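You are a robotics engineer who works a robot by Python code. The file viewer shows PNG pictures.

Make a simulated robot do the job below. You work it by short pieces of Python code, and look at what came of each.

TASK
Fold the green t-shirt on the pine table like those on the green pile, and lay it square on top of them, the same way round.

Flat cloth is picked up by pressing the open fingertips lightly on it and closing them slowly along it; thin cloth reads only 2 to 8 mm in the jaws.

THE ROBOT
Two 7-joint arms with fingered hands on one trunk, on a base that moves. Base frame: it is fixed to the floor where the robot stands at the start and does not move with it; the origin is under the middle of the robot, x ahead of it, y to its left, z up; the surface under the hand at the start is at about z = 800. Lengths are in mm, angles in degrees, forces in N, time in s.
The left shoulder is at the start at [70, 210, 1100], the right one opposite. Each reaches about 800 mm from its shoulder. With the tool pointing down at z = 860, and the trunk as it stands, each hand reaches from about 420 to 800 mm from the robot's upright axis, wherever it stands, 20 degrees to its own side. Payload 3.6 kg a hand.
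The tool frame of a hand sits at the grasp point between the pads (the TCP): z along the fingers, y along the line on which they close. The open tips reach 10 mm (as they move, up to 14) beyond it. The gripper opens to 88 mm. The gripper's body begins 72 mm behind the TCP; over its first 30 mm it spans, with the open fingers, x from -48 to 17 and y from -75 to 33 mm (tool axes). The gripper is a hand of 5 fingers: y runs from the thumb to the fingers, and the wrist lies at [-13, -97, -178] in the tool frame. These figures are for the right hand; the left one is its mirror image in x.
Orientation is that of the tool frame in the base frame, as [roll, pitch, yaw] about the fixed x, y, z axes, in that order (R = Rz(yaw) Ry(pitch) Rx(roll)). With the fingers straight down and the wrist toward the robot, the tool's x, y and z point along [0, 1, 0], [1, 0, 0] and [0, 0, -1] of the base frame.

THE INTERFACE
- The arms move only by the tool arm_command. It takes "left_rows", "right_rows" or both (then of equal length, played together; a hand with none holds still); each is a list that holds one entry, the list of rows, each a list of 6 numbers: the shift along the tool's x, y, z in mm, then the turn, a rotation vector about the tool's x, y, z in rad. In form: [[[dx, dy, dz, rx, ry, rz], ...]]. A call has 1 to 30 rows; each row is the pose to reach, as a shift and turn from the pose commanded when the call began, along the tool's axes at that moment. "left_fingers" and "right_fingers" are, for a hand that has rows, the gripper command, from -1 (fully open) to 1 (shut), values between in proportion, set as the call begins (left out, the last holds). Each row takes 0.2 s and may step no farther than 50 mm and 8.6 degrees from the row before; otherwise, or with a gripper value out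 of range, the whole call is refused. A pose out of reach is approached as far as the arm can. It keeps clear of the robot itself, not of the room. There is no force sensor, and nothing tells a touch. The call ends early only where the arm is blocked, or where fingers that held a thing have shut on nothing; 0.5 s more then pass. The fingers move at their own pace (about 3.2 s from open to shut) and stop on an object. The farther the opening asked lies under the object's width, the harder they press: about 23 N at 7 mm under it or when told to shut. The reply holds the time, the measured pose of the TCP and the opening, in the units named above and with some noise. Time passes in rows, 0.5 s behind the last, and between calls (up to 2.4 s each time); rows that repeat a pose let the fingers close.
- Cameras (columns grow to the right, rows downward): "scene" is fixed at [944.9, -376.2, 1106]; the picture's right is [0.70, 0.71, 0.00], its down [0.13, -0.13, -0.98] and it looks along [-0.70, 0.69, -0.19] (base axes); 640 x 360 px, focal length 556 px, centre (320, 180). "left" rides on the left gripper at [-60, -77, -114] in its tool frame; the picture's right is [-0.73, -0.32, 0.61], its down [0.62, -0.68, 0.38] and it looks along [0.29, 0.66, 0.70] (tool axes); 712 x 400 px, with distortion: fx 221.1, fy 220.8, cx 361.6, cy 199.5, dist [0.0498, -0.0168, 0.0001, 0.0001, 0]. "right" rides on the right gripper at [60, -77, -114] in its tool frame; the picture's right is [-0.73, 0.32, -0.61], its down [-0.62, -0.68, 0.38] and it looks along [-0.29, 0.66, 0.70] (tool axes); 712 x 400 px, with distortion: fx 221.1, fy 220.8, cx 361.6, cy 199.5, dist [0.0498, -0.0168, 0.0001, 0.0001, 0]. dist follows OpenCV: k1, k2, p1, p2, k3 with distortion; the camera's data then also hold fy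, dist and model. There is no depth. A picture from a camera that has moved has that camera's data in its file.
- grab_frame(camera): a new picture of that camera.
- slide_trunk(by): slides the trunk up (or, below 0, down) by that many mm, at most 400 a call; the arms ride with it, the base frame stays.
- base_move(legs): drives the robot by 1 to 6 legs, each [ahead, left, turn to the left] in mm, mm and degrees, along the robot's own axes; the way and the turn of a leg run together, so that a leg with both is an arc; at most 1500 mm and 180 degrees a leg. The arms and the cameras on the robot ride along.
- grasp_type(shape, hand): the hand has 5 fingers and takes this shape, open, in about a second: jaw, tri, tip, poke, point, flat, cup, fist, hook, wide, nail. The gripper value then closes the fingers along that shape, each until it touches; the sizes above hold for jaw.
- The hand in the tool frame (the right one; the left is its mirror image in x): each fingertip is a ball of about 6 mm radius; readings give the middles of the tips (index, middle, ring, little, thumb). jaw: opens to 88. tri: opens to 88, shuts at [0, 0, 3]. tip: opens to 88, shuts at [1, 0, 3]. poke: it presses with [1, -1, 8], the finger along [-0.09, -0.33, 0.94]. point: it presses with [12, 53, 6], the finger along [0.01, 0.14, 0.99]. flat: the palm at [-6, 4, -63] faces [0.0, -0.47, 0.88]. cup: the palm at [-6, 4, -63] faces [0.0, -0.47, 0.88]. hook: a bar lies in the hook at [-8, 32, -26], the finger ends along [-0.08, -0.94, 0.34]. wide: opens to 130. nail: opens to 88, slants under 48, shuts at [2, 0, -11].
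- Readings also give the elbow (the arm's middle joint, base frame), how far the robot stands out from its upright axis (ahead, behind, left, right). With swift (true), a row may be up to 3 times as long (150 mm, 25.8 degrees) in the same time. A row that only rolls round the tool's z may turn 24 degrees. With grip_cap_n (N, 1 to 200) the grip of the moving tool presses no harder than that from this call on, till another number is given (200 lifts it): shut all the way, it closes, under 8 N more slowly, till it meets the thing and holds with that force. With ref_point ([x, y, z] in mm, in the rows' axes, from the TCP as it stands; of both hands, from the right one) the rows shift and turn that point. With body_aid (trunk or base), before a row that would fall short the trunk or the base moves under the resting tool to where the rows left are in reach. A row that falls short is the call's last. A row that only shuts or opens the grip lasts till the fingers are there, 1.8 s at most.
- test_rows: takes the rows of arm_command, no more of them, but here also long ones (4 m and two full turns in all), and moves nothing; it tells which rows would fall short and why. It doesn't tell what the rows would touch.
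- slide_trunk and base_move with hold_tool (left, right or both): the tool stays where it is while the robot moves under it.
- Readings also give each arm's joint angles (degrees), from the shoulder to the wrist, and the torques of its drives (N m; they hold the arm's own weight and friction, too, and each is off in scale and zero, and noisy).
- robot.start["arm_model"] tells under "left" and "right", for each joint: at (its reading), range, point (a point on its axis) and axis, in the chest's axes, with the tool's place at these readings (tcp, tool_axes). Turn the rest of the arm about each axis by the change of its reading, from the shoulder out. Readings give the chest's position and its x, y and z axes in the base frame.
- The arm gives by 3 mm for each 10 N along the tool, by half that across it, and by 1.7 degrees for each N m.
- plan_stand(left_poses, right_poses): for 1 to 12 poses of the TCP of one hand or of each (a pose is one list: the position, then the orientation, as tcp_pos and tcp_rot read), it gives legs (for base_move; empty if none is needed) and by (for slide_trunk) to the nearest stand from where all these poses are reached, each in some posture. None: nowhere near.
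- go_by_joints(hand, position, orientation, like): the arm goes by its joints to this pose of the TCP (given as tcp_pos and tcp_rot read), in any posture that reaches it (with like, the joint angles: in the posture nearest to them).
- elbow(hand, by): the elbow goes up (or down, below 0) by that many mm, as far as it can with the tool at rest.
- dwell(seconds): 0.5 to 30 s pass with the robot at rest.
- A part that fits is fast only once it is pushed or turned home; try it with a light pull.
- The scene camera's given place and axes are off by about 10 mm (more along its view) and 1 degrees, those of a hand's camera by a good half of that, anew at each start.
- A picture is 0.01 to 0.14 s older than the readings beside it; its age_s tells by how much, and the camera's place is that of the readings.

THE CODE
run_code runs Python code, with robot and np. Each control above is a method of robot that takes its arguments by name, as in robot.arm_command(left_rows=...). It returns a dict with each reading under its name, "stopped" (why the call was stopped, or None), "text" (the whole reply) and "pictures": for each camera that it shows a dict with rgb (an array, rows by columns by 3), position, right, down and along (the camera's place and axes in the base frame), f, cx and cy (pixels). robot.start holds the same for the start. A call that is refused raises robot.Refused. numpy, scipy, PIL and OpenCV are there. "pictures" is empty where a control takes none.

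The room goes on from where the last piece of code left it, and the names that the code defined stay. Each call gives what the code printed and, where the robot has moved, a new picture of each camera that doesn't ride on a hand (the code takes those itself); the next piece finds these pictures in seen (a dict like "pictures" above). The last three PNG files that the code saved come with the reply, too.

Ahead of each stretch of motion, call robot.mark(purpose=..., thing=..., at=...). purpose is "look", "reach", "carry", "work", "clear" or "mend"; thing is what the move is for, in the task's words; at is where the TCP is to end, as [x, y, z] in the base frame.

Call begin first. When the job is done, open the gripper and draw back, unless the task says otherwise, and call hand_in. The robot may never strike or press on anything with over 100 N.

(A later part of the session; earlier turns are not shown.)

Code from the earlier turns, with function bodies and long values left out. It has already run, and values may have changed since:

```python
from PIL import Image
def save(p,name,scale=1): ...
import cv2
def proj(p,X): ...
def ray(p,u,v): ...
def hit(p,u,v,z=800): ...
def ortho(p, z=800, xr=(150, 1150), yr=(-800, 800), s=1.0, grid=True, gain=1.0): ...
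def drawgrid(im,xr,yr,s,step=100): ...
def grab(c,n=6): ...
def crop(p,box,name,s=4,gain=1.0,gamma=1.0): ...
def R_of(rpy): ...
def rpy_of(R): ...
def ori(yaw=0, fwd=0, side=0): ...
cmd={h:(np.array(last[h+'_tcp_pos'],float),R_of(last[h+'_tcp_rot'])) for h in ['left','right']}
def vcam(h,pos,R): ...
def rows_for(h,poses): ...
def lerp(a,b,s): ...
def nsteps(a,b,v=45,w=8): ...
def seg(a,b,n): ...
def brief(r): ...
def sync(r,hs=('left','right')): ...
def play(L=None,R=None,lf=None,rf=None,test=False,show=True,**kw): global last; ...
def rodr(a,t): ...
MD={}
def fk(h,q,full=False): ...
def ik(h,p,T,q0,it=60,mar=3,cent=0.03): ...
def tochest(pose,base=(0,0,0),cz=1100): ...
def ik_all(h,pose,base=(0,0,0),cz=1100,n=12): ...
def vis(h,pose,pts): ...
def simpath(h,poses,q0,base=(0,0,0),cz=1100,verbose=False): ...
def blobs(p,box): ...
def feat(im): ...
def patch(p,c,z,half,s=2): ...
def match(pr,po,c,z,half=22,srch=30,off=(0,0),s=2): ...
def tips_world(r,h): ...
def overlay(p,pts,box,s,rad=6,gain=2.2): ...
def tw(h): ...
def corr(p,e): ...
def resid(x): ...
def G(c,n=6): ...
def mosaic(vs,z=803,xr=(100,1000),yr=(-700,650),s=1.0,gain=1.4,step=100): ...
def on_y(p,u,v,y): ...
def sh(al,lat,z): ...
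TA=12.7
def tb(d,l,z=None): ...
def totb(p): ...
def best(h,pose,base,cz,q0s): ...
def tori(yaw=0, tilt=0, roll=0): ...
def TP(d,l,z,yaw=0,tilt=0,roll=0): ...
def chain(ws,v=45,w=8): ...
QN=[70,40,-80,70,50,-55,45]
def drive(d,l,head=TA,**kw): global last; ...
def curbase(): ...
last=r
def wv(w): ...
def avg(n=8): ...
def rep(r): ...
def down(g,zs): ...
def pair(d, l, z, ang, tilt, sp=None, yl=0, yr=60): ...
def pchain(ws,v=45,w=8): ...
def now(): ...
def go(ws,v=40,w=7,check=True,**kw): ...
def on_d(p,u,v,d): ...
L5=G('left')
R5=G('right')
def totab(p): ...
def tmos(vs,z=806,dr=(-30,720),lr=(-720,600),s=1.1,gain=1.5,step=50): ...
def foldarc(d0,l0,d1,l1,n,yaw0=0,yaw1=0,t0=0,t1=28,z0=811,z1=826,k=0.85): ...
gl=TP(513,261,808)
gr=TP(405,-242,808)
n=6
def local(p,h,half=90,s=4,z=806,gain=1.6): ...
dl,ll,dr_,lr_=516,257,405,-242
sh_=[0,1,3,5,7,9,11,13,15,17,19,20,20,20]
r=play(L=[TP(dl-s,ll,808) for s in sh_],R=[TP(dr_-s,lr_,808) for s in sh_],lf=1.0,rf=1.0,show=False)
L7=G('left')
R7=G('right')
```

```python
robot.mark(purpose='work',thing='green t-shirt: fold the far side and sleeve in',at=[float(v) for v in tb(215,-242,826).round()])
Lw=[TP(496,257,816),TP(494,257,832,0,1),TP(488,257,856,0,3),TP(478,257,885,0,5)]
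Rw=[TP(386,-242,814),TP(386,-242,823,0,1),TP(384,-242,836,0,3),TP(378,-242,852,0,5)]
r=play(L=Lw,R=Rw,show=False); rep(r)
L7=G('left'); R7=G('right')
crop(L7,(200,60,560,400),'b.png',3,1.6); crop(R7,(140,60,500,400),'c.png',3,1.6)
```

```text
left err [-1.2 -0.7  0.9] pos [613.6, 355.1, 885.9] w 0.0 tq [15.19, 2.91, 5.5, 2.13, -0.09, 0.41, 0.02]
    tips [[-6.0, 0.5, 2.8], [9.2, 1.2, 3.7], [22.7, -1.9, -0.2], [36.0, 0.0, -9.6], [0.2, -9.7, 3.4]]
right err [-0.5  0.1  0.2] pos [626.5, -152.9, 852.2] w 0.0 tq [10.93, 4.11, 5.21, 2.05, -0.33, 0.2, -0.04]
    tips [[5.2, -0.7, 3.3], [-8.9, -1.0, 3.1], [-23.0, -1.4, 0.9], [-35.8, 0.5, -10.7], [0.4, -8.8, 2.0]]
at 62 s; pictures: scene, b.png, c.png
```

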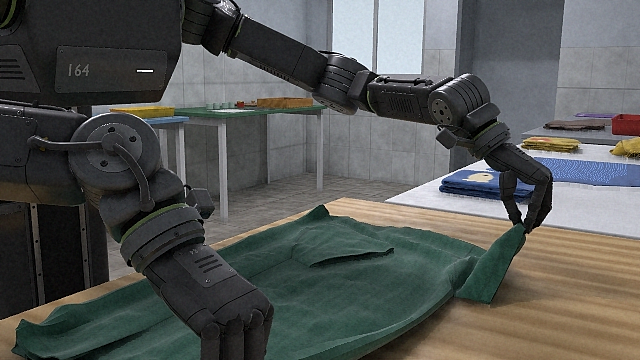

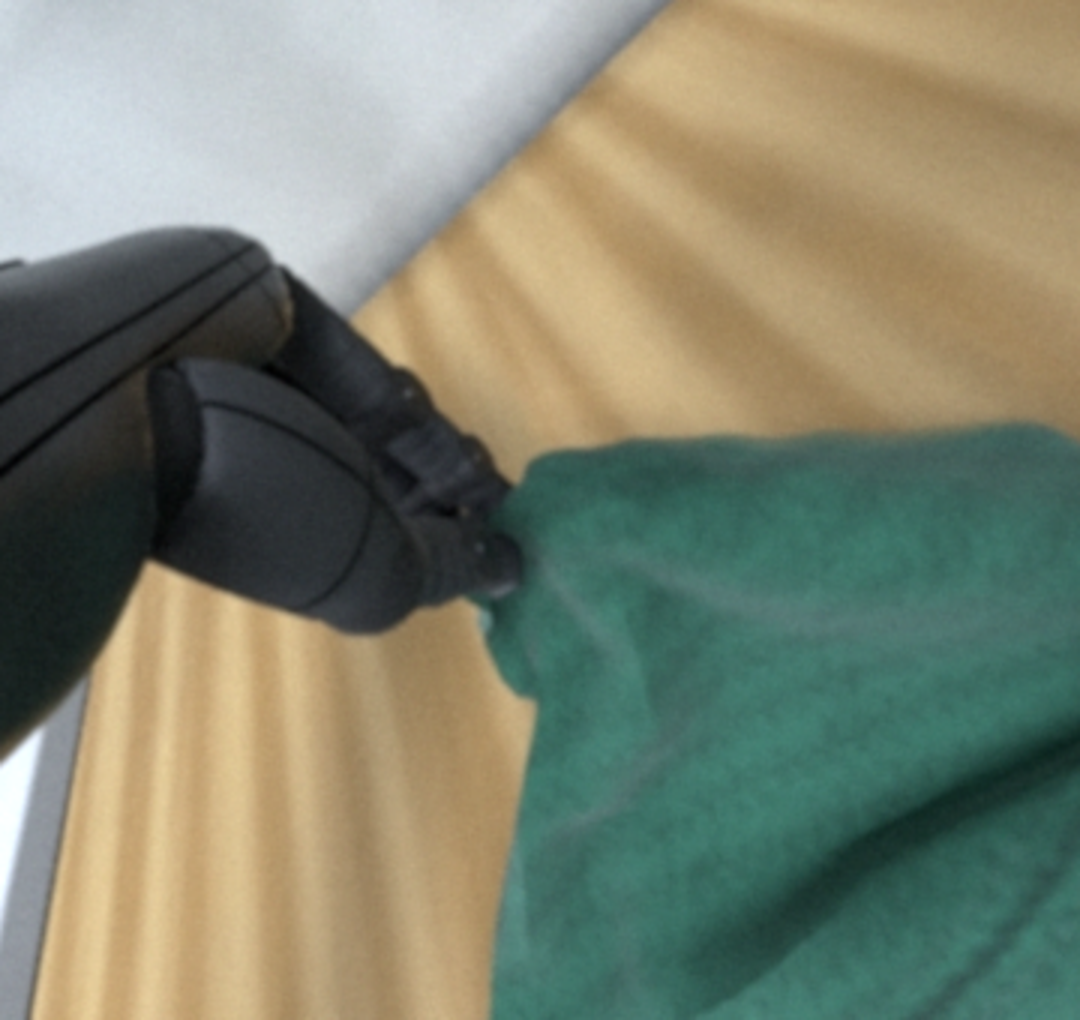

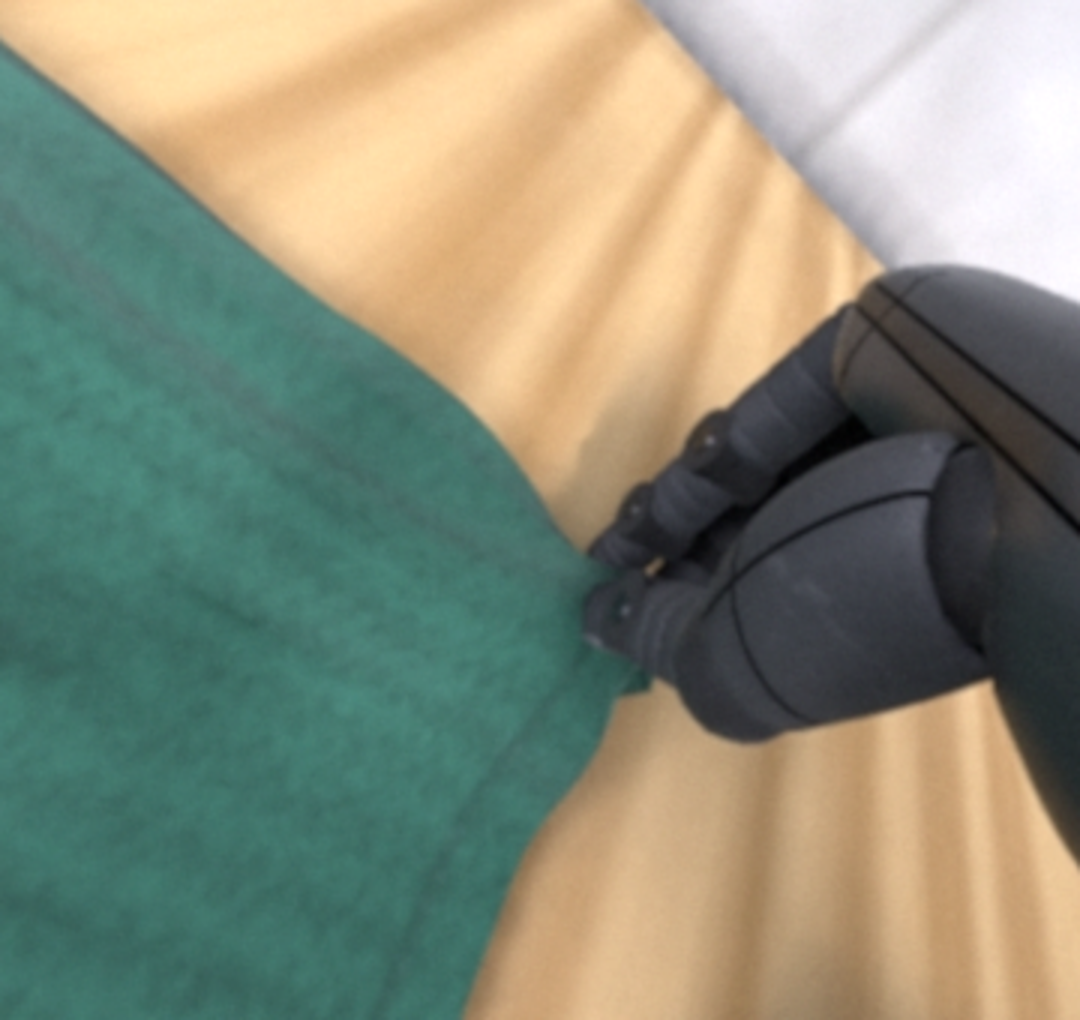

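```python
Lw=[TP(462,257,915,0,7),TP(441,257,942,0,9),TP(416,257,964,0,11),TP(387,257,980,0,13),TP(356,257,988,0,15)]
Rw=[TP(375,-242,859,0,7),TP(371,-242,865,0,9),TP(366,-242,871,0,11),TP(361,-242,876,0,13),TP(356,-242,880,0,15)]
r=play(L=Lw,R=Rw,show=False)
r=drive(totb(last['robot x, y, heading'])[0]-90,totb(last['robot x, y, heading'])[1],head=last['robot x, y, heading'][2])
print(totb(cmd['left'][0]),totb(cmd['right'][0]))
Lw=[TP(236,257,980,-2,17),TP(207,257,966,-4,19),TP(181,257,947,-6,21),TP(158,257,923,-8,23),TP(139,257,896,-10,25),TP(125,257,868,-10,27)]
Rw=[TP(258,-242,874,0,18),TP(250,-242,868,0,21),TP(243,-242,861,0,24),TP(237,-242,854,0,27),TP(232,-242,847,0,30),TP(228,-242,840,0,32)]
t=play(L=Lw+[TP(105,257,830,-10,30)],R=Rw+[TP(217,-242,826,0,34)],test=True)
if 'every row' in t['text']:
    r=play(L=Lw,R=Rw)
L7=G('left'); R7=G('right')
crop(L7,(0,0,712,400),'a.png',2,1.5); crop(R7,(0,0,712,400),'b.png',2,1.5)
```

```text
t 66.0 stopped None
  left [408.6, 309.1, 988.0] [165.0, 0.1, 102.8] w 0.0 q [50.1, 60.2, -54.9, 118.0, 31.1, -65.6, 57.3] elbow [20.0, 445.0, 1105.0]
  right [518.2, -176.9, 880.3] [165.1, -0.1, 102.8] w 0.0 q [41.8, 58.3, -62.8, 109.4, 16.4, -52.6, 65.7] elbow [214.0, -456.0, 1075.0]
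  base [-86.1, -55.6, 12.9] chest [-81.0, -54.2, 1202.6]
  base in table frame [-296.2    9.8]
[266.57329491 256.77704033] [ 266.64662561 -241.42789203]
every row is in reach
left fingertips at the last pose, as now bent (base frame): [[253.0, 268.0, 827.0], [253.0, 283.0, 827.0], [247.0, 296.0, 831.0], [243.0, 308.0, 842.0], [244.0, 274.0, 823.0]]
right fingertips at the last pose, as now bent (base frame): [[468.0, -182.0, 824.0], [471.0, -197.0, 823.0], [474.0, -211.0, 825.0], [471.0, -225.0, 835.0], [462.0, -189.0, 820.0]]
t 67.9 stopped None
  left [269.0, 277.5, 868.5] [153.3, -4.4, 93.6] w 0.0 q [13.4, 74.9, -60.7, 132.9, -27.5, -49.9, 90.2] elbow [-91.0, 456.0, 1105.0]
  right [480.4, -186.1, 840.4] [147.9, 0.1, 102.8] w 0.0 q [20.0, 58.5, -57.3, 111.8, -27.6, -46.6, 92.2] elbow [160.0, -470.0, 1038.0]
  base [-86.1, -55.6, 12.9] chest [-83.0, -54.6, 1202.6]
at 68 s; pictures: scene, a.png, b.png
```

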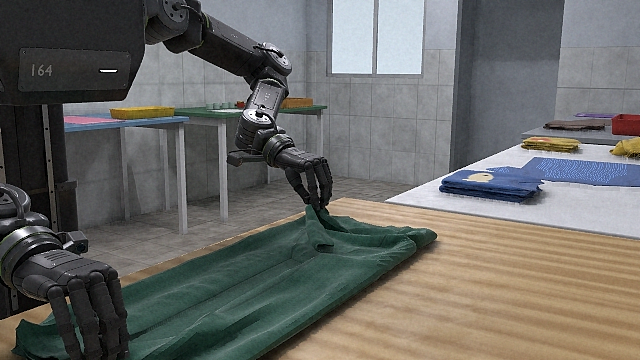

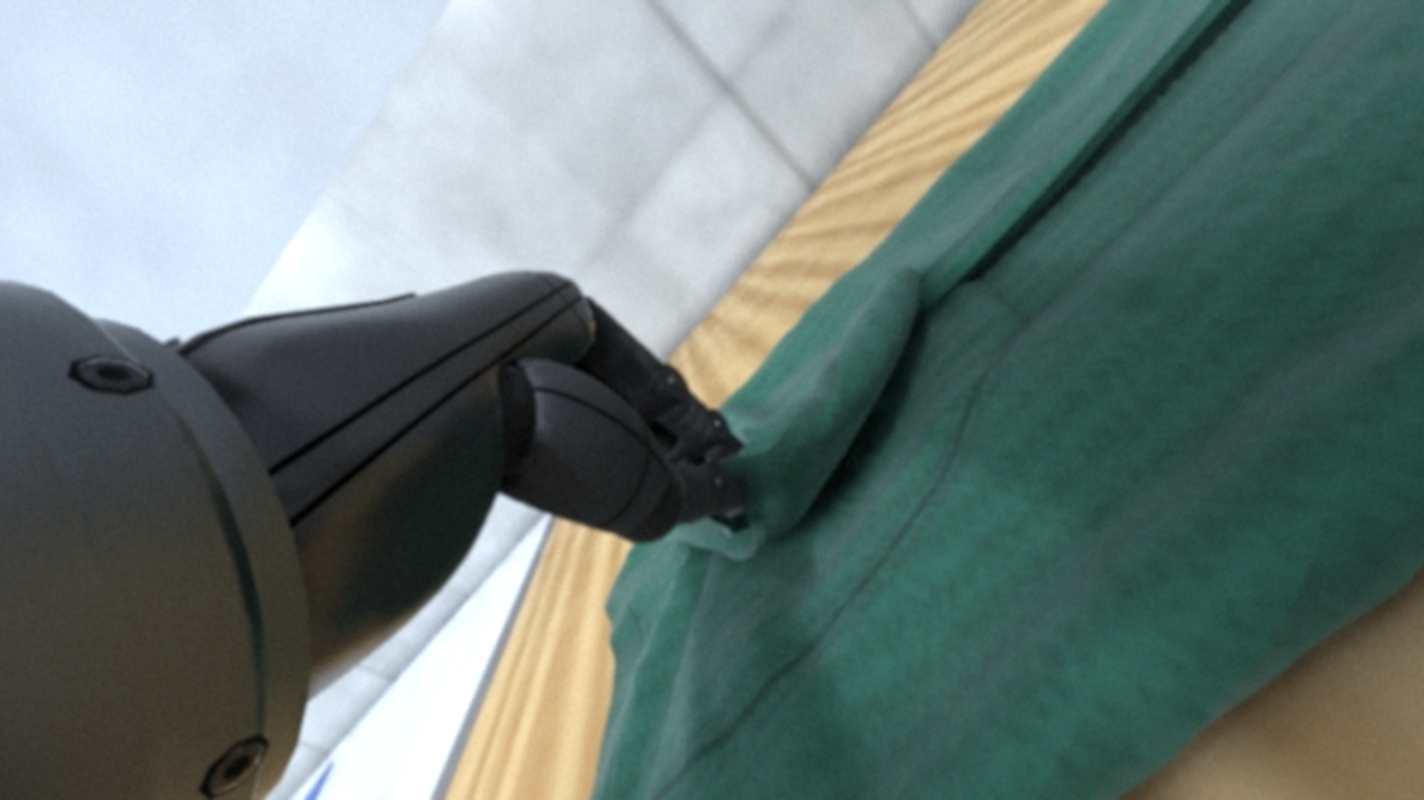

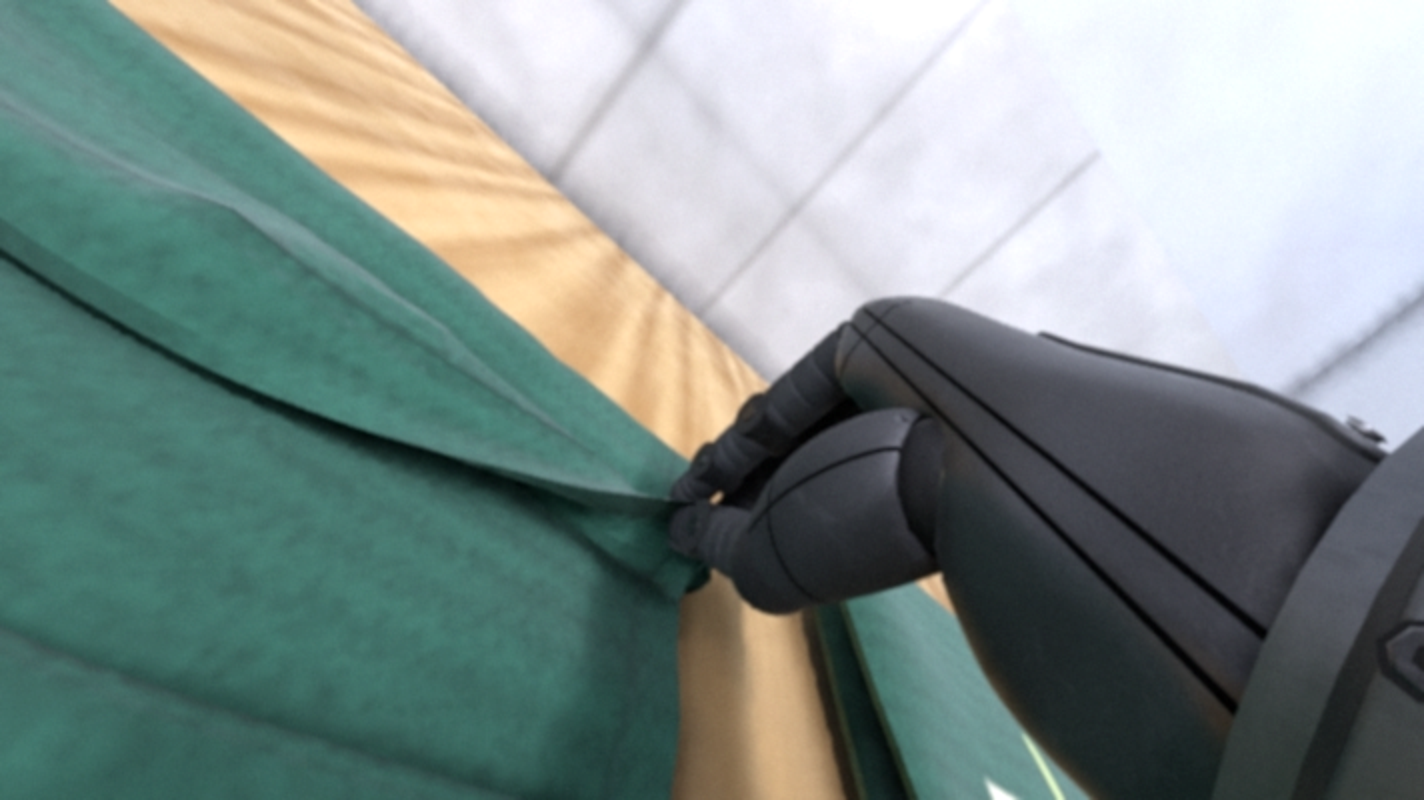

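```python
S4=G('scene',8)
Image.fromarray(tmos([S4],z=803,dr=(-30,500),lr=(-350,550),s=1.6)).save('a.png')
Image.fromarray(tmos([L7,R7],z=812,dr=(-30,500),lr=(-350,550),s=1.6)).save('b.png')
crop(S4,(0,170,480,360),'c.png',3.2,1.8)
```

```text
at 68 s; pictures: a.png, b.png, c.png
```

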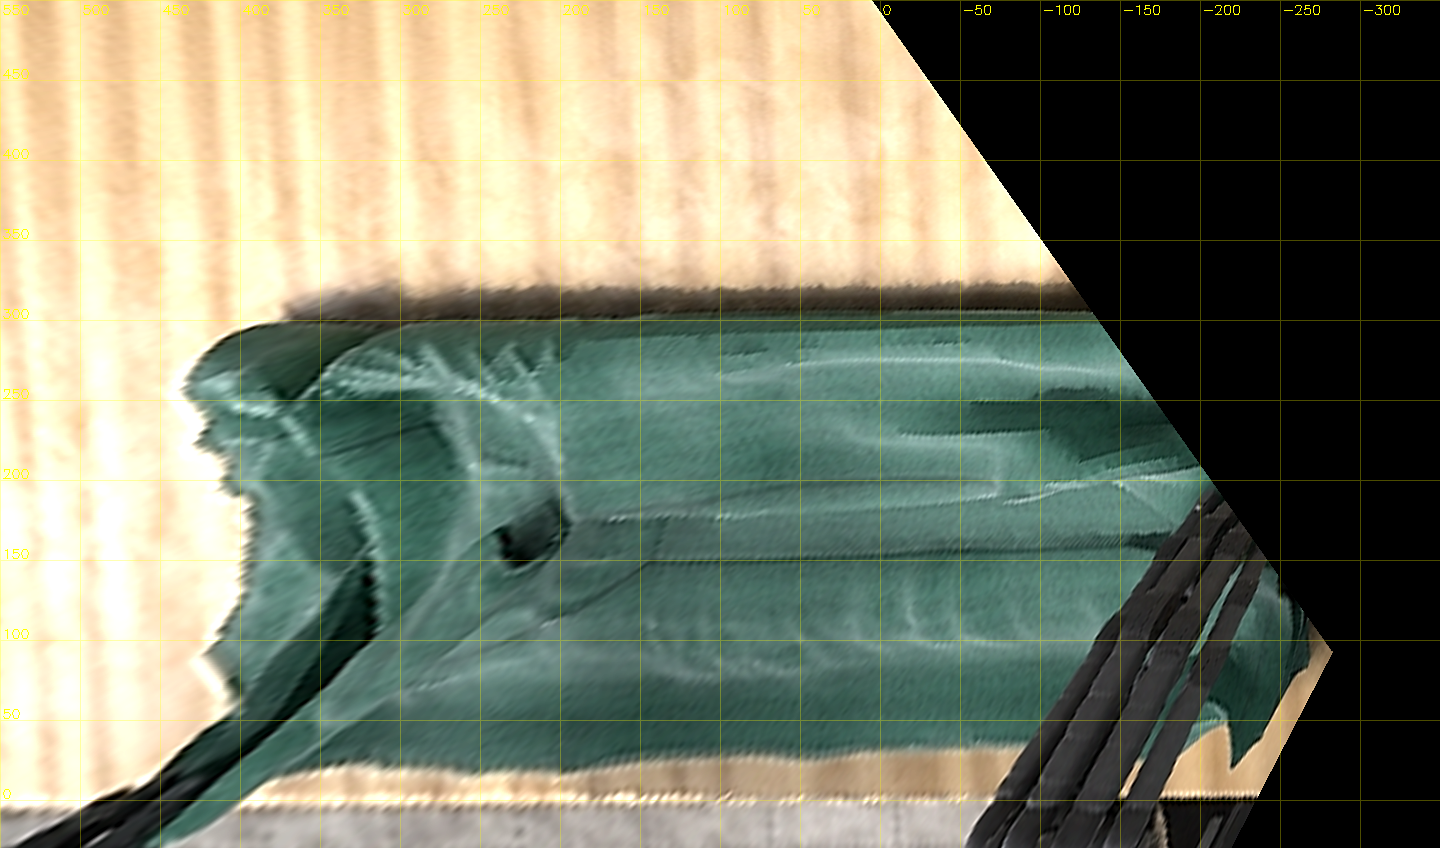

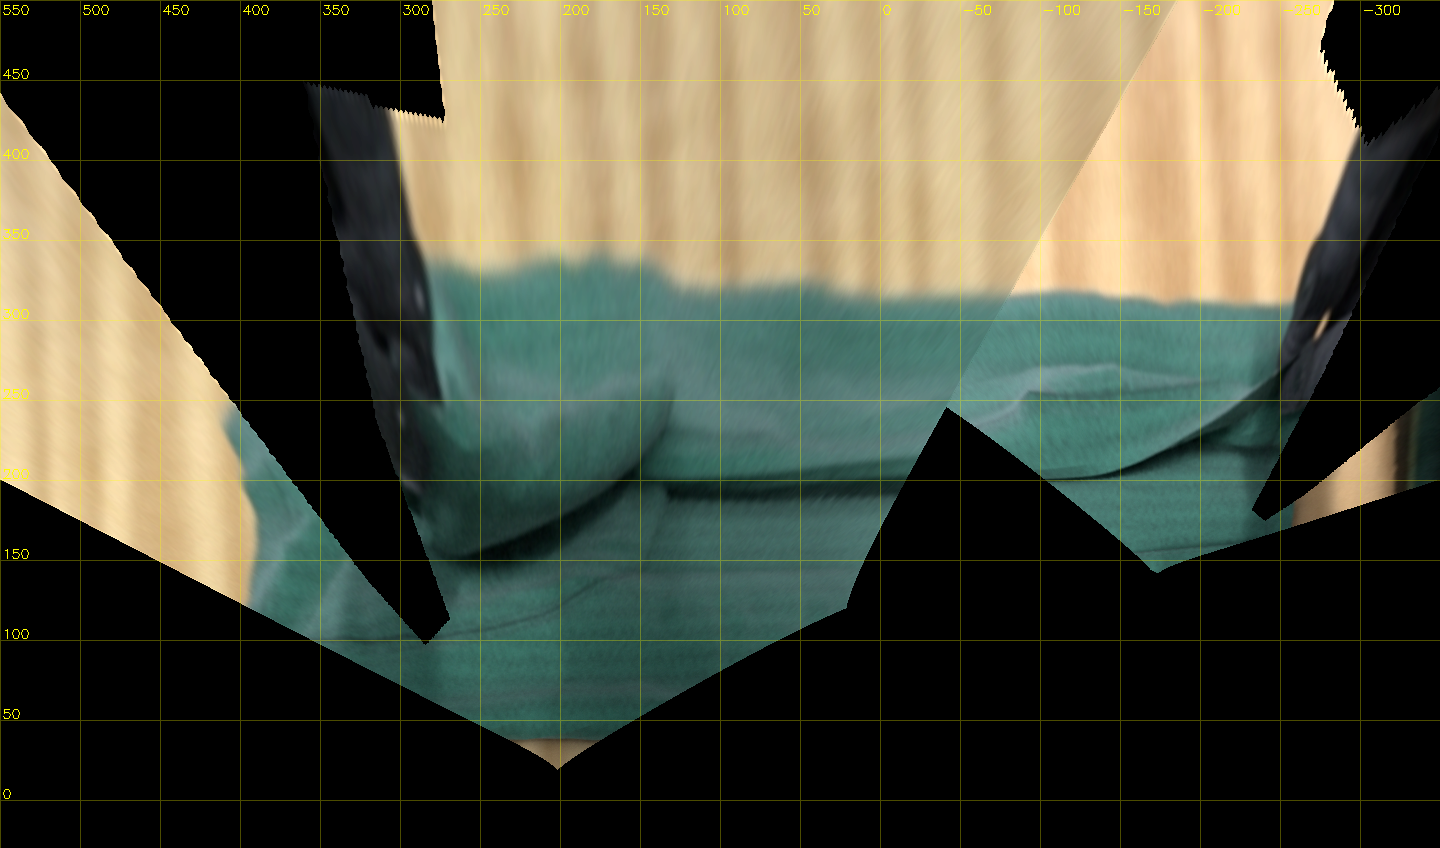

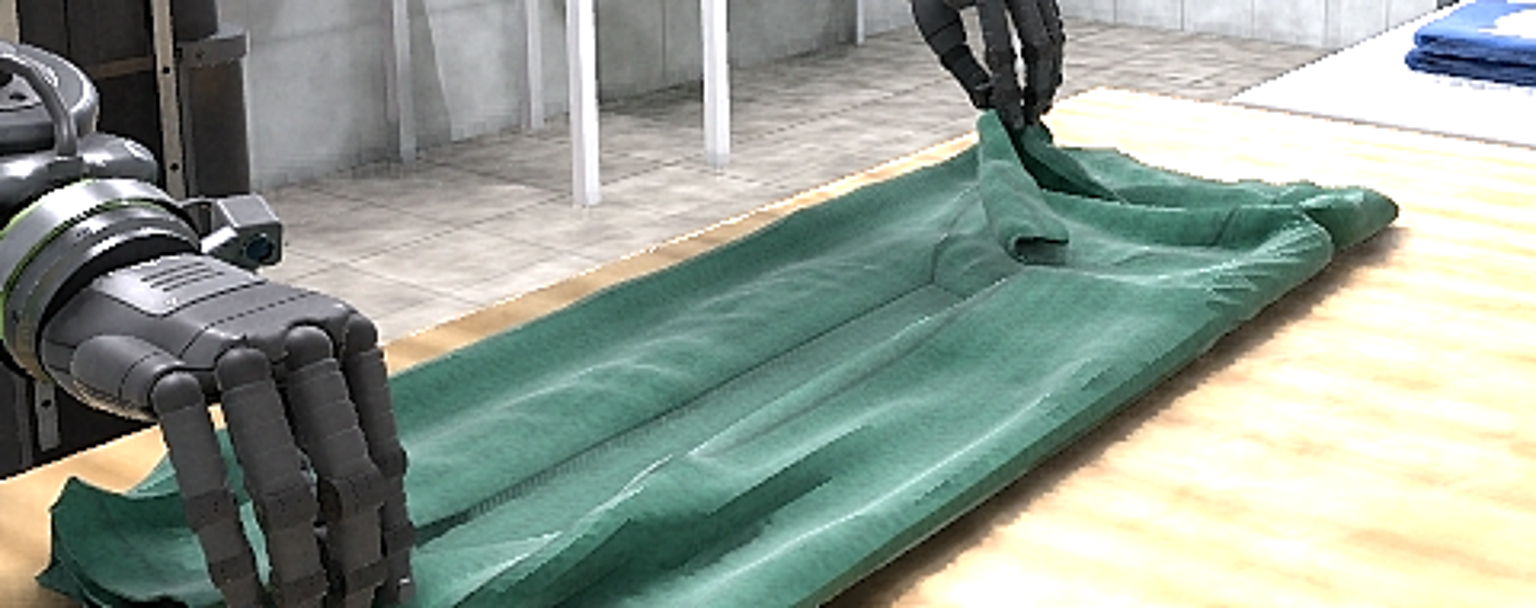

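```python
Lw=[TP(112,257,853,-10,28),TP(101,257,840,-10,29),TP(92,257,830,-10,30)]
Rw=[TP(219,-243,833,0,33),TP(211,-243,826,0,34),TP(205,-243,821,0,35)]
r=play(L=Lw,R=Rw,show=False); rep(r)
robot.mark(purpose='clear',thing='green t-shirt',at=[float(v) for v in tb(185,-243,900).round()])
st_=[(1,0,0),(2,1,0),(4,2,0),(6,3,0),(8,5,1),(11,11,2),(15,25,4),(18,50,8),(18,85,14)]
r=play(L=[TP(92-a*0.5,257,830+b,-10,30-c) for a,b,c in st_],R=[TP(205-a,-243,821+b,0,35-c) for a,b,c in st_],lf=wv(36),rf=wv(36))
L8=G('left'); R8=G('right'); S5=G('scene')
crop(L8,(0,0,712,400),'a.png',2,1.5); crop(R8,(0,0,712,400),'b.png',2,1.5);crop(S5,(0,170,480,360),'c.png',3.2,1.8)
```

```text
left err [-0.7 -0.3  0.9] pos [237.5, 270.6, 830.9] w 0.0 tq [3.74, 7.95, 3.26, 3.08, -0.36, -0.13, -0.01]
    tips [[-6.0, 2.3, 2.3], [9.1, 1.2, 5.0], [22.7, -1.9, -0.2], [36.0, 0.0, -9.6], [-0.1, -8.9, 2.8]]
right err [-1.1  0.2  0.7] pos [457.3, -191.8, 821.7] w 0.0 tq [5.26, 7.35, 3.72, 3.13, -0.45, -0.13, 0.03]
    tips [[5.6, -0.8, 2.7], [-8.6, -2.7, 2.9], [-23.0, -1.4, 0.9], [-35.8, 0.5, -10.7], [0.4, -8.8, 2.0]]
t 72.5 stopped None
  left [229.2, 269.1, 897.7] [161.2, -3.1, 93.3] w 35.6 q [16.0, 83.5, -61.1, 143.9, -13.2, -53.4, 85.7] elbow [-101.0, 466.0, 1149.0]
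  right [439.3, -196.2, 907.0] [159.1, 0.1, 102.7] w 37.4 q [26.8, 69.5, -55.8, 129.6, 1.5, -57.2, 77.9] elbow [163.0, -500.0, 1095.0]
  base [-86.1, -55.6, 12.9] chest [-83.3, -54.7, 1202.9]
at 72 s; pictures: scene, a.png, b.png, c.png
```

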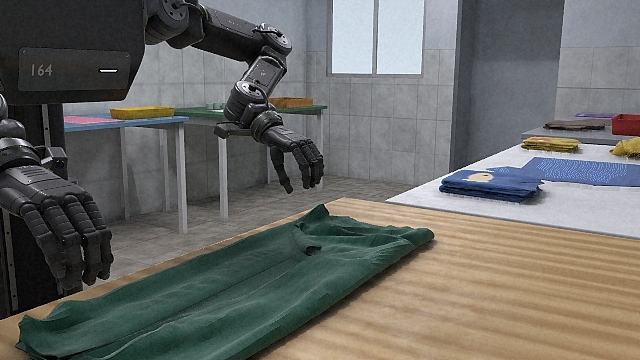

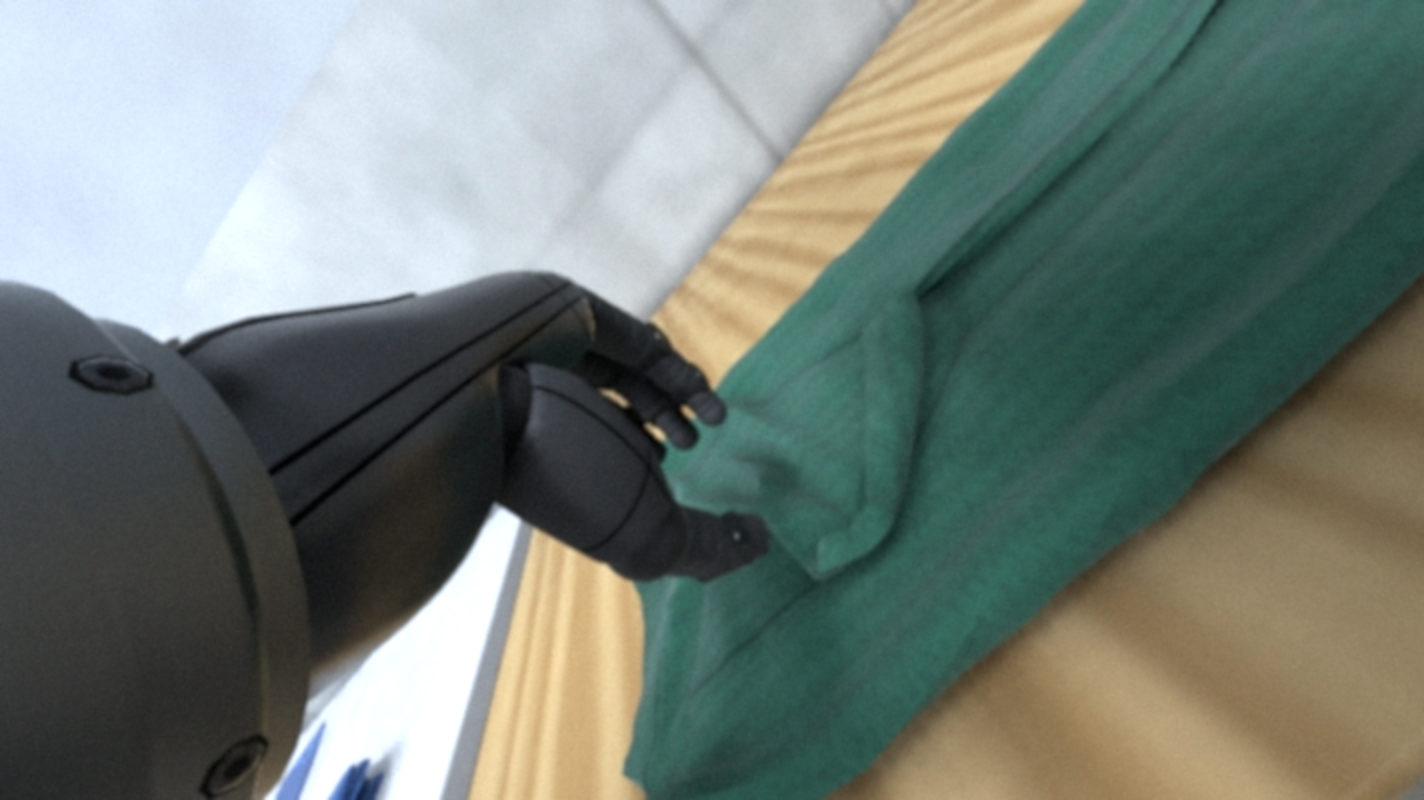

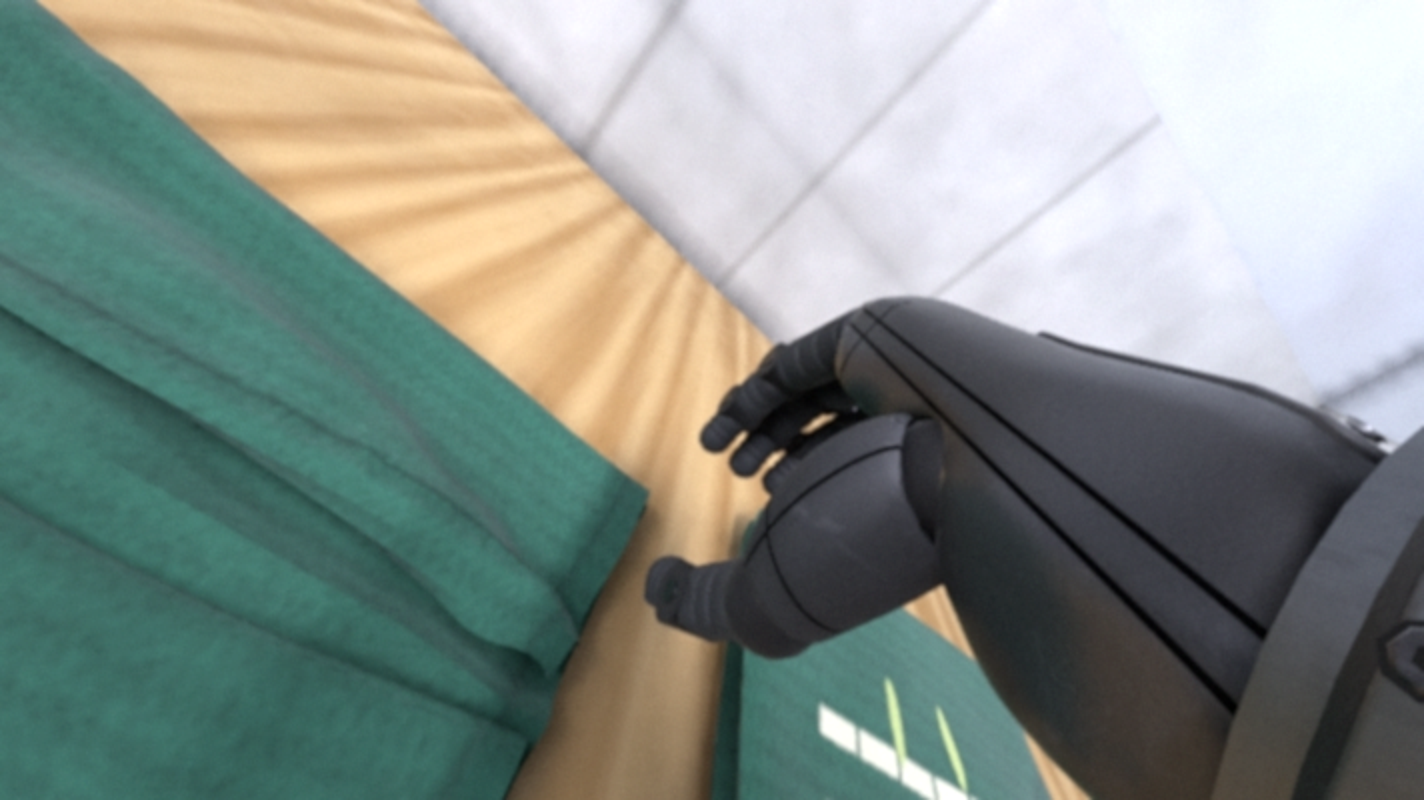

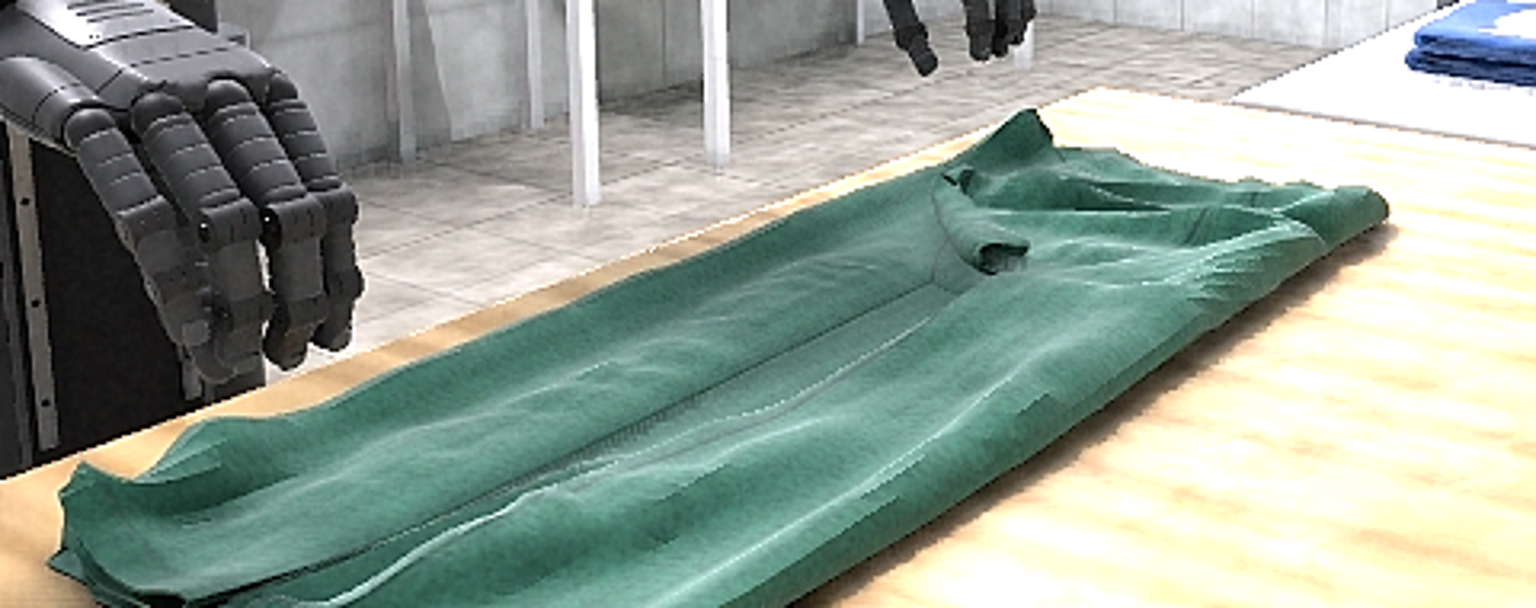

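```python
Image.fromarray(tmos([L8,R8,R5,L5],z=812,dr=(-30,420),lr=(-400,500),s=1.6)).save('a.png')
Image.fromarray(tmos([S5],z=806,dr=(-30,420),lr=(-400,500),s=1.6)).save('b.png')
def feas(h,pose,base,cz):
    e,q=best(h,pose,base,cz,[QN,[40,70,-70,110,60,-40,0]])
    mg=np.minimum(q-MD[h]['rng'][:,0],MD[h]['rng'][:,1]-q).min()
    return '%3d/%2d'%(e,mg)
for dd in (-290,-330):
  for cz in (1200,):
    base=(*tb(dd,0),TA); print('dd',dd,'cz',cz)
    for off in (-200,-150,-100,-50,0,50,100,150,200):
        print(off,'R:',[feas('right',TP(93,off,z,90,0,ro),base,cz) for z,ro in ((808,0),(980,-10),(840,-28),(1150,-15))],'L:',[feas('left',TP(253,off,z,-90,0,ro),base,cz) for z,ro in ((808,0),(980,-10),(840,-28),(1150,-15))])
```

```text
dd -290 cz 1200
-200 R: ['  0/31', '  0/ 9', '  0/14', '  0/ 3'] L: [' 19/ 3', '  0/16', '  0/ 8', '  0/13']
-150 R: ['  0/32', '  0/10', '  0/14', '  0/ 4'] L: ['  0/ 9', '  0/20', '  0/20', '  0/16']
-100 R: ['  0/32', '  0/16', '  0/14', '  0/ 6'] L: ['  0/22', '  0/19', '  0/27', '  0/15']
-50 R: ['  0/35', '  0/11', '  0/13', '  0/ 7'] L: ['  0/24', '  0/22', '  0/25', '  0/13']
0 R: ['  0/29', '  0/12', '  0/13', '  0/ 8'] L: ['  0/23', '  0/17', '  0/22', '  0/ 9']
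50 R: ['  0/39', '  0/13', '  0/11', '  0/ 9'] L: ['  0/22', '  0/18', '  0/19', '  0/ 6']
100 R: ['  0/39', '  0/18', '  0/13', '  0/ 9'] L: ['  0/20', '  0/15', '  0/14', '  0/ 5']
150 R: ['  0/28', '  0/17', '  0/12', '  0/ 9'] L: ['  0/20', '  0/10', '  0/ 9', '  0/ 3']
200 R: ['  0/21', '  0/17', '  0/ 3', '  0/ 7'] L: ['  0/17', '  0/ 6', '  0/ 3', '  0/ 3']
dd -330 cz 1200
-200 R: ['  0/27', '  0/ 7', '  0/ 9', '  0/ 3'] L: [' 50/ 3', '  2/ 3', ' 33/ 3', '  0/ 3']
-150 R: ['  0/34', '  0/ 9', '  0/14', '  0/ 4'] L: [' 32/ 8', '  0/18', ' 14/11', '  0/ 9']
-100 R: ['  0/29', '  0/10', '  0/14', '  0/ 5'] L: ['  9/ 3', '  0/19', '  0/12', '  0/10']
-50 R: ['  0/29', '  0/11', '  0/10', '  0/ 6'] L: ['  0/21', '  0/15', '  0/18', '  0/ 9']
0 R: ['  0/29', '  0/11', '  0/14', '  0/ 7'] L: ['  0/19', '  0/13', '  0/14', '  0/ 7']
50 R: ['  0/28', '  0/17', '  0/13', '  0/ 7'] L: ['  0/18', '  0/11', '  0/11', '  0/ 4']
100 R: ['  0/37', '  0/17', '  0/12', '  0/ 8'] L: ['  0/16', '  0/ 9', '  0/ 6', '  0/ 3']
150 R: ['  0/28', '  0/12', '  0/11', '  0/ 7'] L: ['  0/13', '  0/ 6', '  0/ 3', '  0/ 3']
200 R: ['  0/19', '  0/16', ' 13/ 3', '  0/ 6'] L: ['  0/11', '  0/ 4', ' 11/ 3', '  2/ 3']
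at 72 s; pictures: a.png, b.png
```

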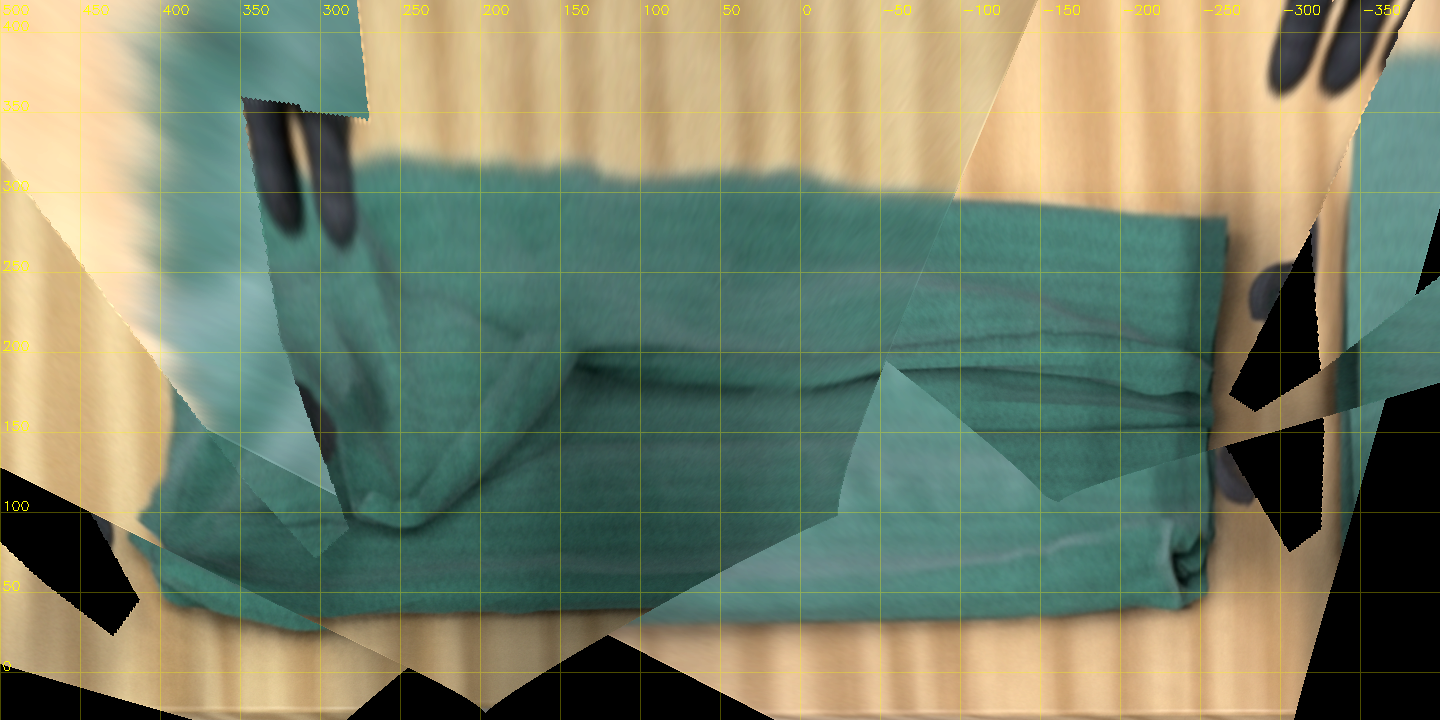

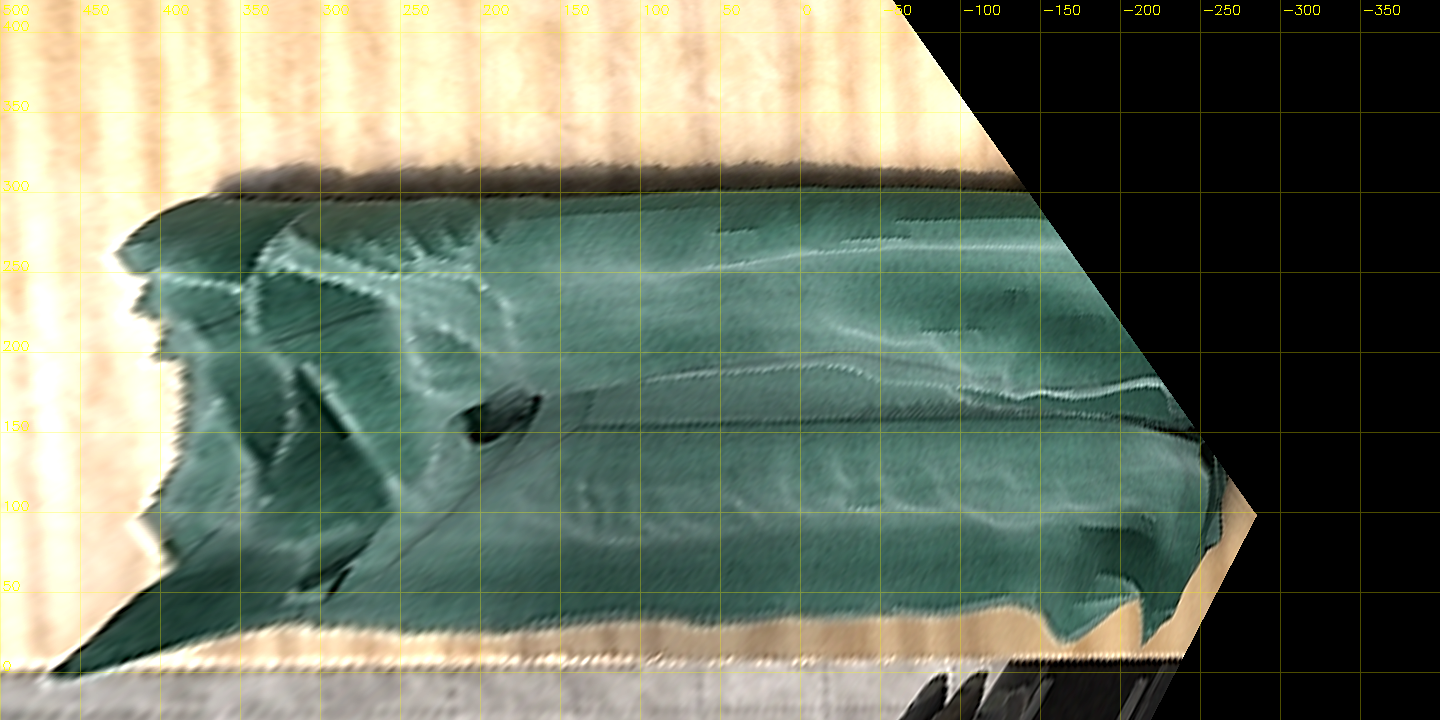

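```python
robot.mark(purpose='reach',thing='green t-shirt, hem',at=[float(v) for v in tb(92,-245,810).round()])
drive(-296,-135)
ws=[(TP(170,-60,930,-50,8),TP(130,-335,925,45,8)),(TP(250,-225,880,-90,0),TP(92,-262,880,90,0))]
r=go(ws,v=45,w=8.3,lf=wv(52),rf=wv(52))
if r:
    L9=G('left'); R9=G('right')
    crop(L9,(0,0,712,400),'a.png',2,1.5); crop(R9,(0,0,712,400),'b.png',2,1.5)
    Image.fromarray(np.hstack([tmos([L9],z=806,dr=(0,350),lr=(-380,-100),s=2.6,step=20),tmos([R9],z=806,dr=(0,350),lr=(-380,-100),s=2.6,step=20)])).save('c.png')
```

```text
t 74.3 stopped None
  left [262.6, 125.1, 897.8] [161.2, -3.1, 93.1] w 35.6 q [15.9, 83.5, -61.1, 143.8, -13.4, -53.4, 85.7] elbow [-68.0, 324.0, 1148.9]
  right [472.0, -341.0, 906.3] [159.1, 0.0, 102.5] w 37.4 q [26.8, 69.5, -55.8, 129.5, 1.5, -57.1, 77.9] elbow [195.0, -643.0, 1095.0]
  base [-50.4, -195.8, 12.5] chest [-50.6, -198.3, 1202.9]
  base in table frame [-292.2 -134.9]
t 77.5 stopped None
  left [498.6, -164.4, 879.9] [-180.0, -0.1, 12.6] w 51.7 q [64.2, 6.6, -72.4, 61.2, 86.4, -61.6, -46.1] elbow [242.0, 92.0, 1077.0]
  right [352.1, -234.9, 880.3] [179.8, 0.0, -167.4] w 51.5 q [52.7, 58.0, -73.9, 118.4, 88.1, -54.2, -39.5] elbow [265.0, -593.0, 1097.0]
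  base [-50.4, -195.9, 12.5] chest [-49.2, -197.6, 1202.8]
at 77 s; pictures: scene, a.png, b.png, c.png
```

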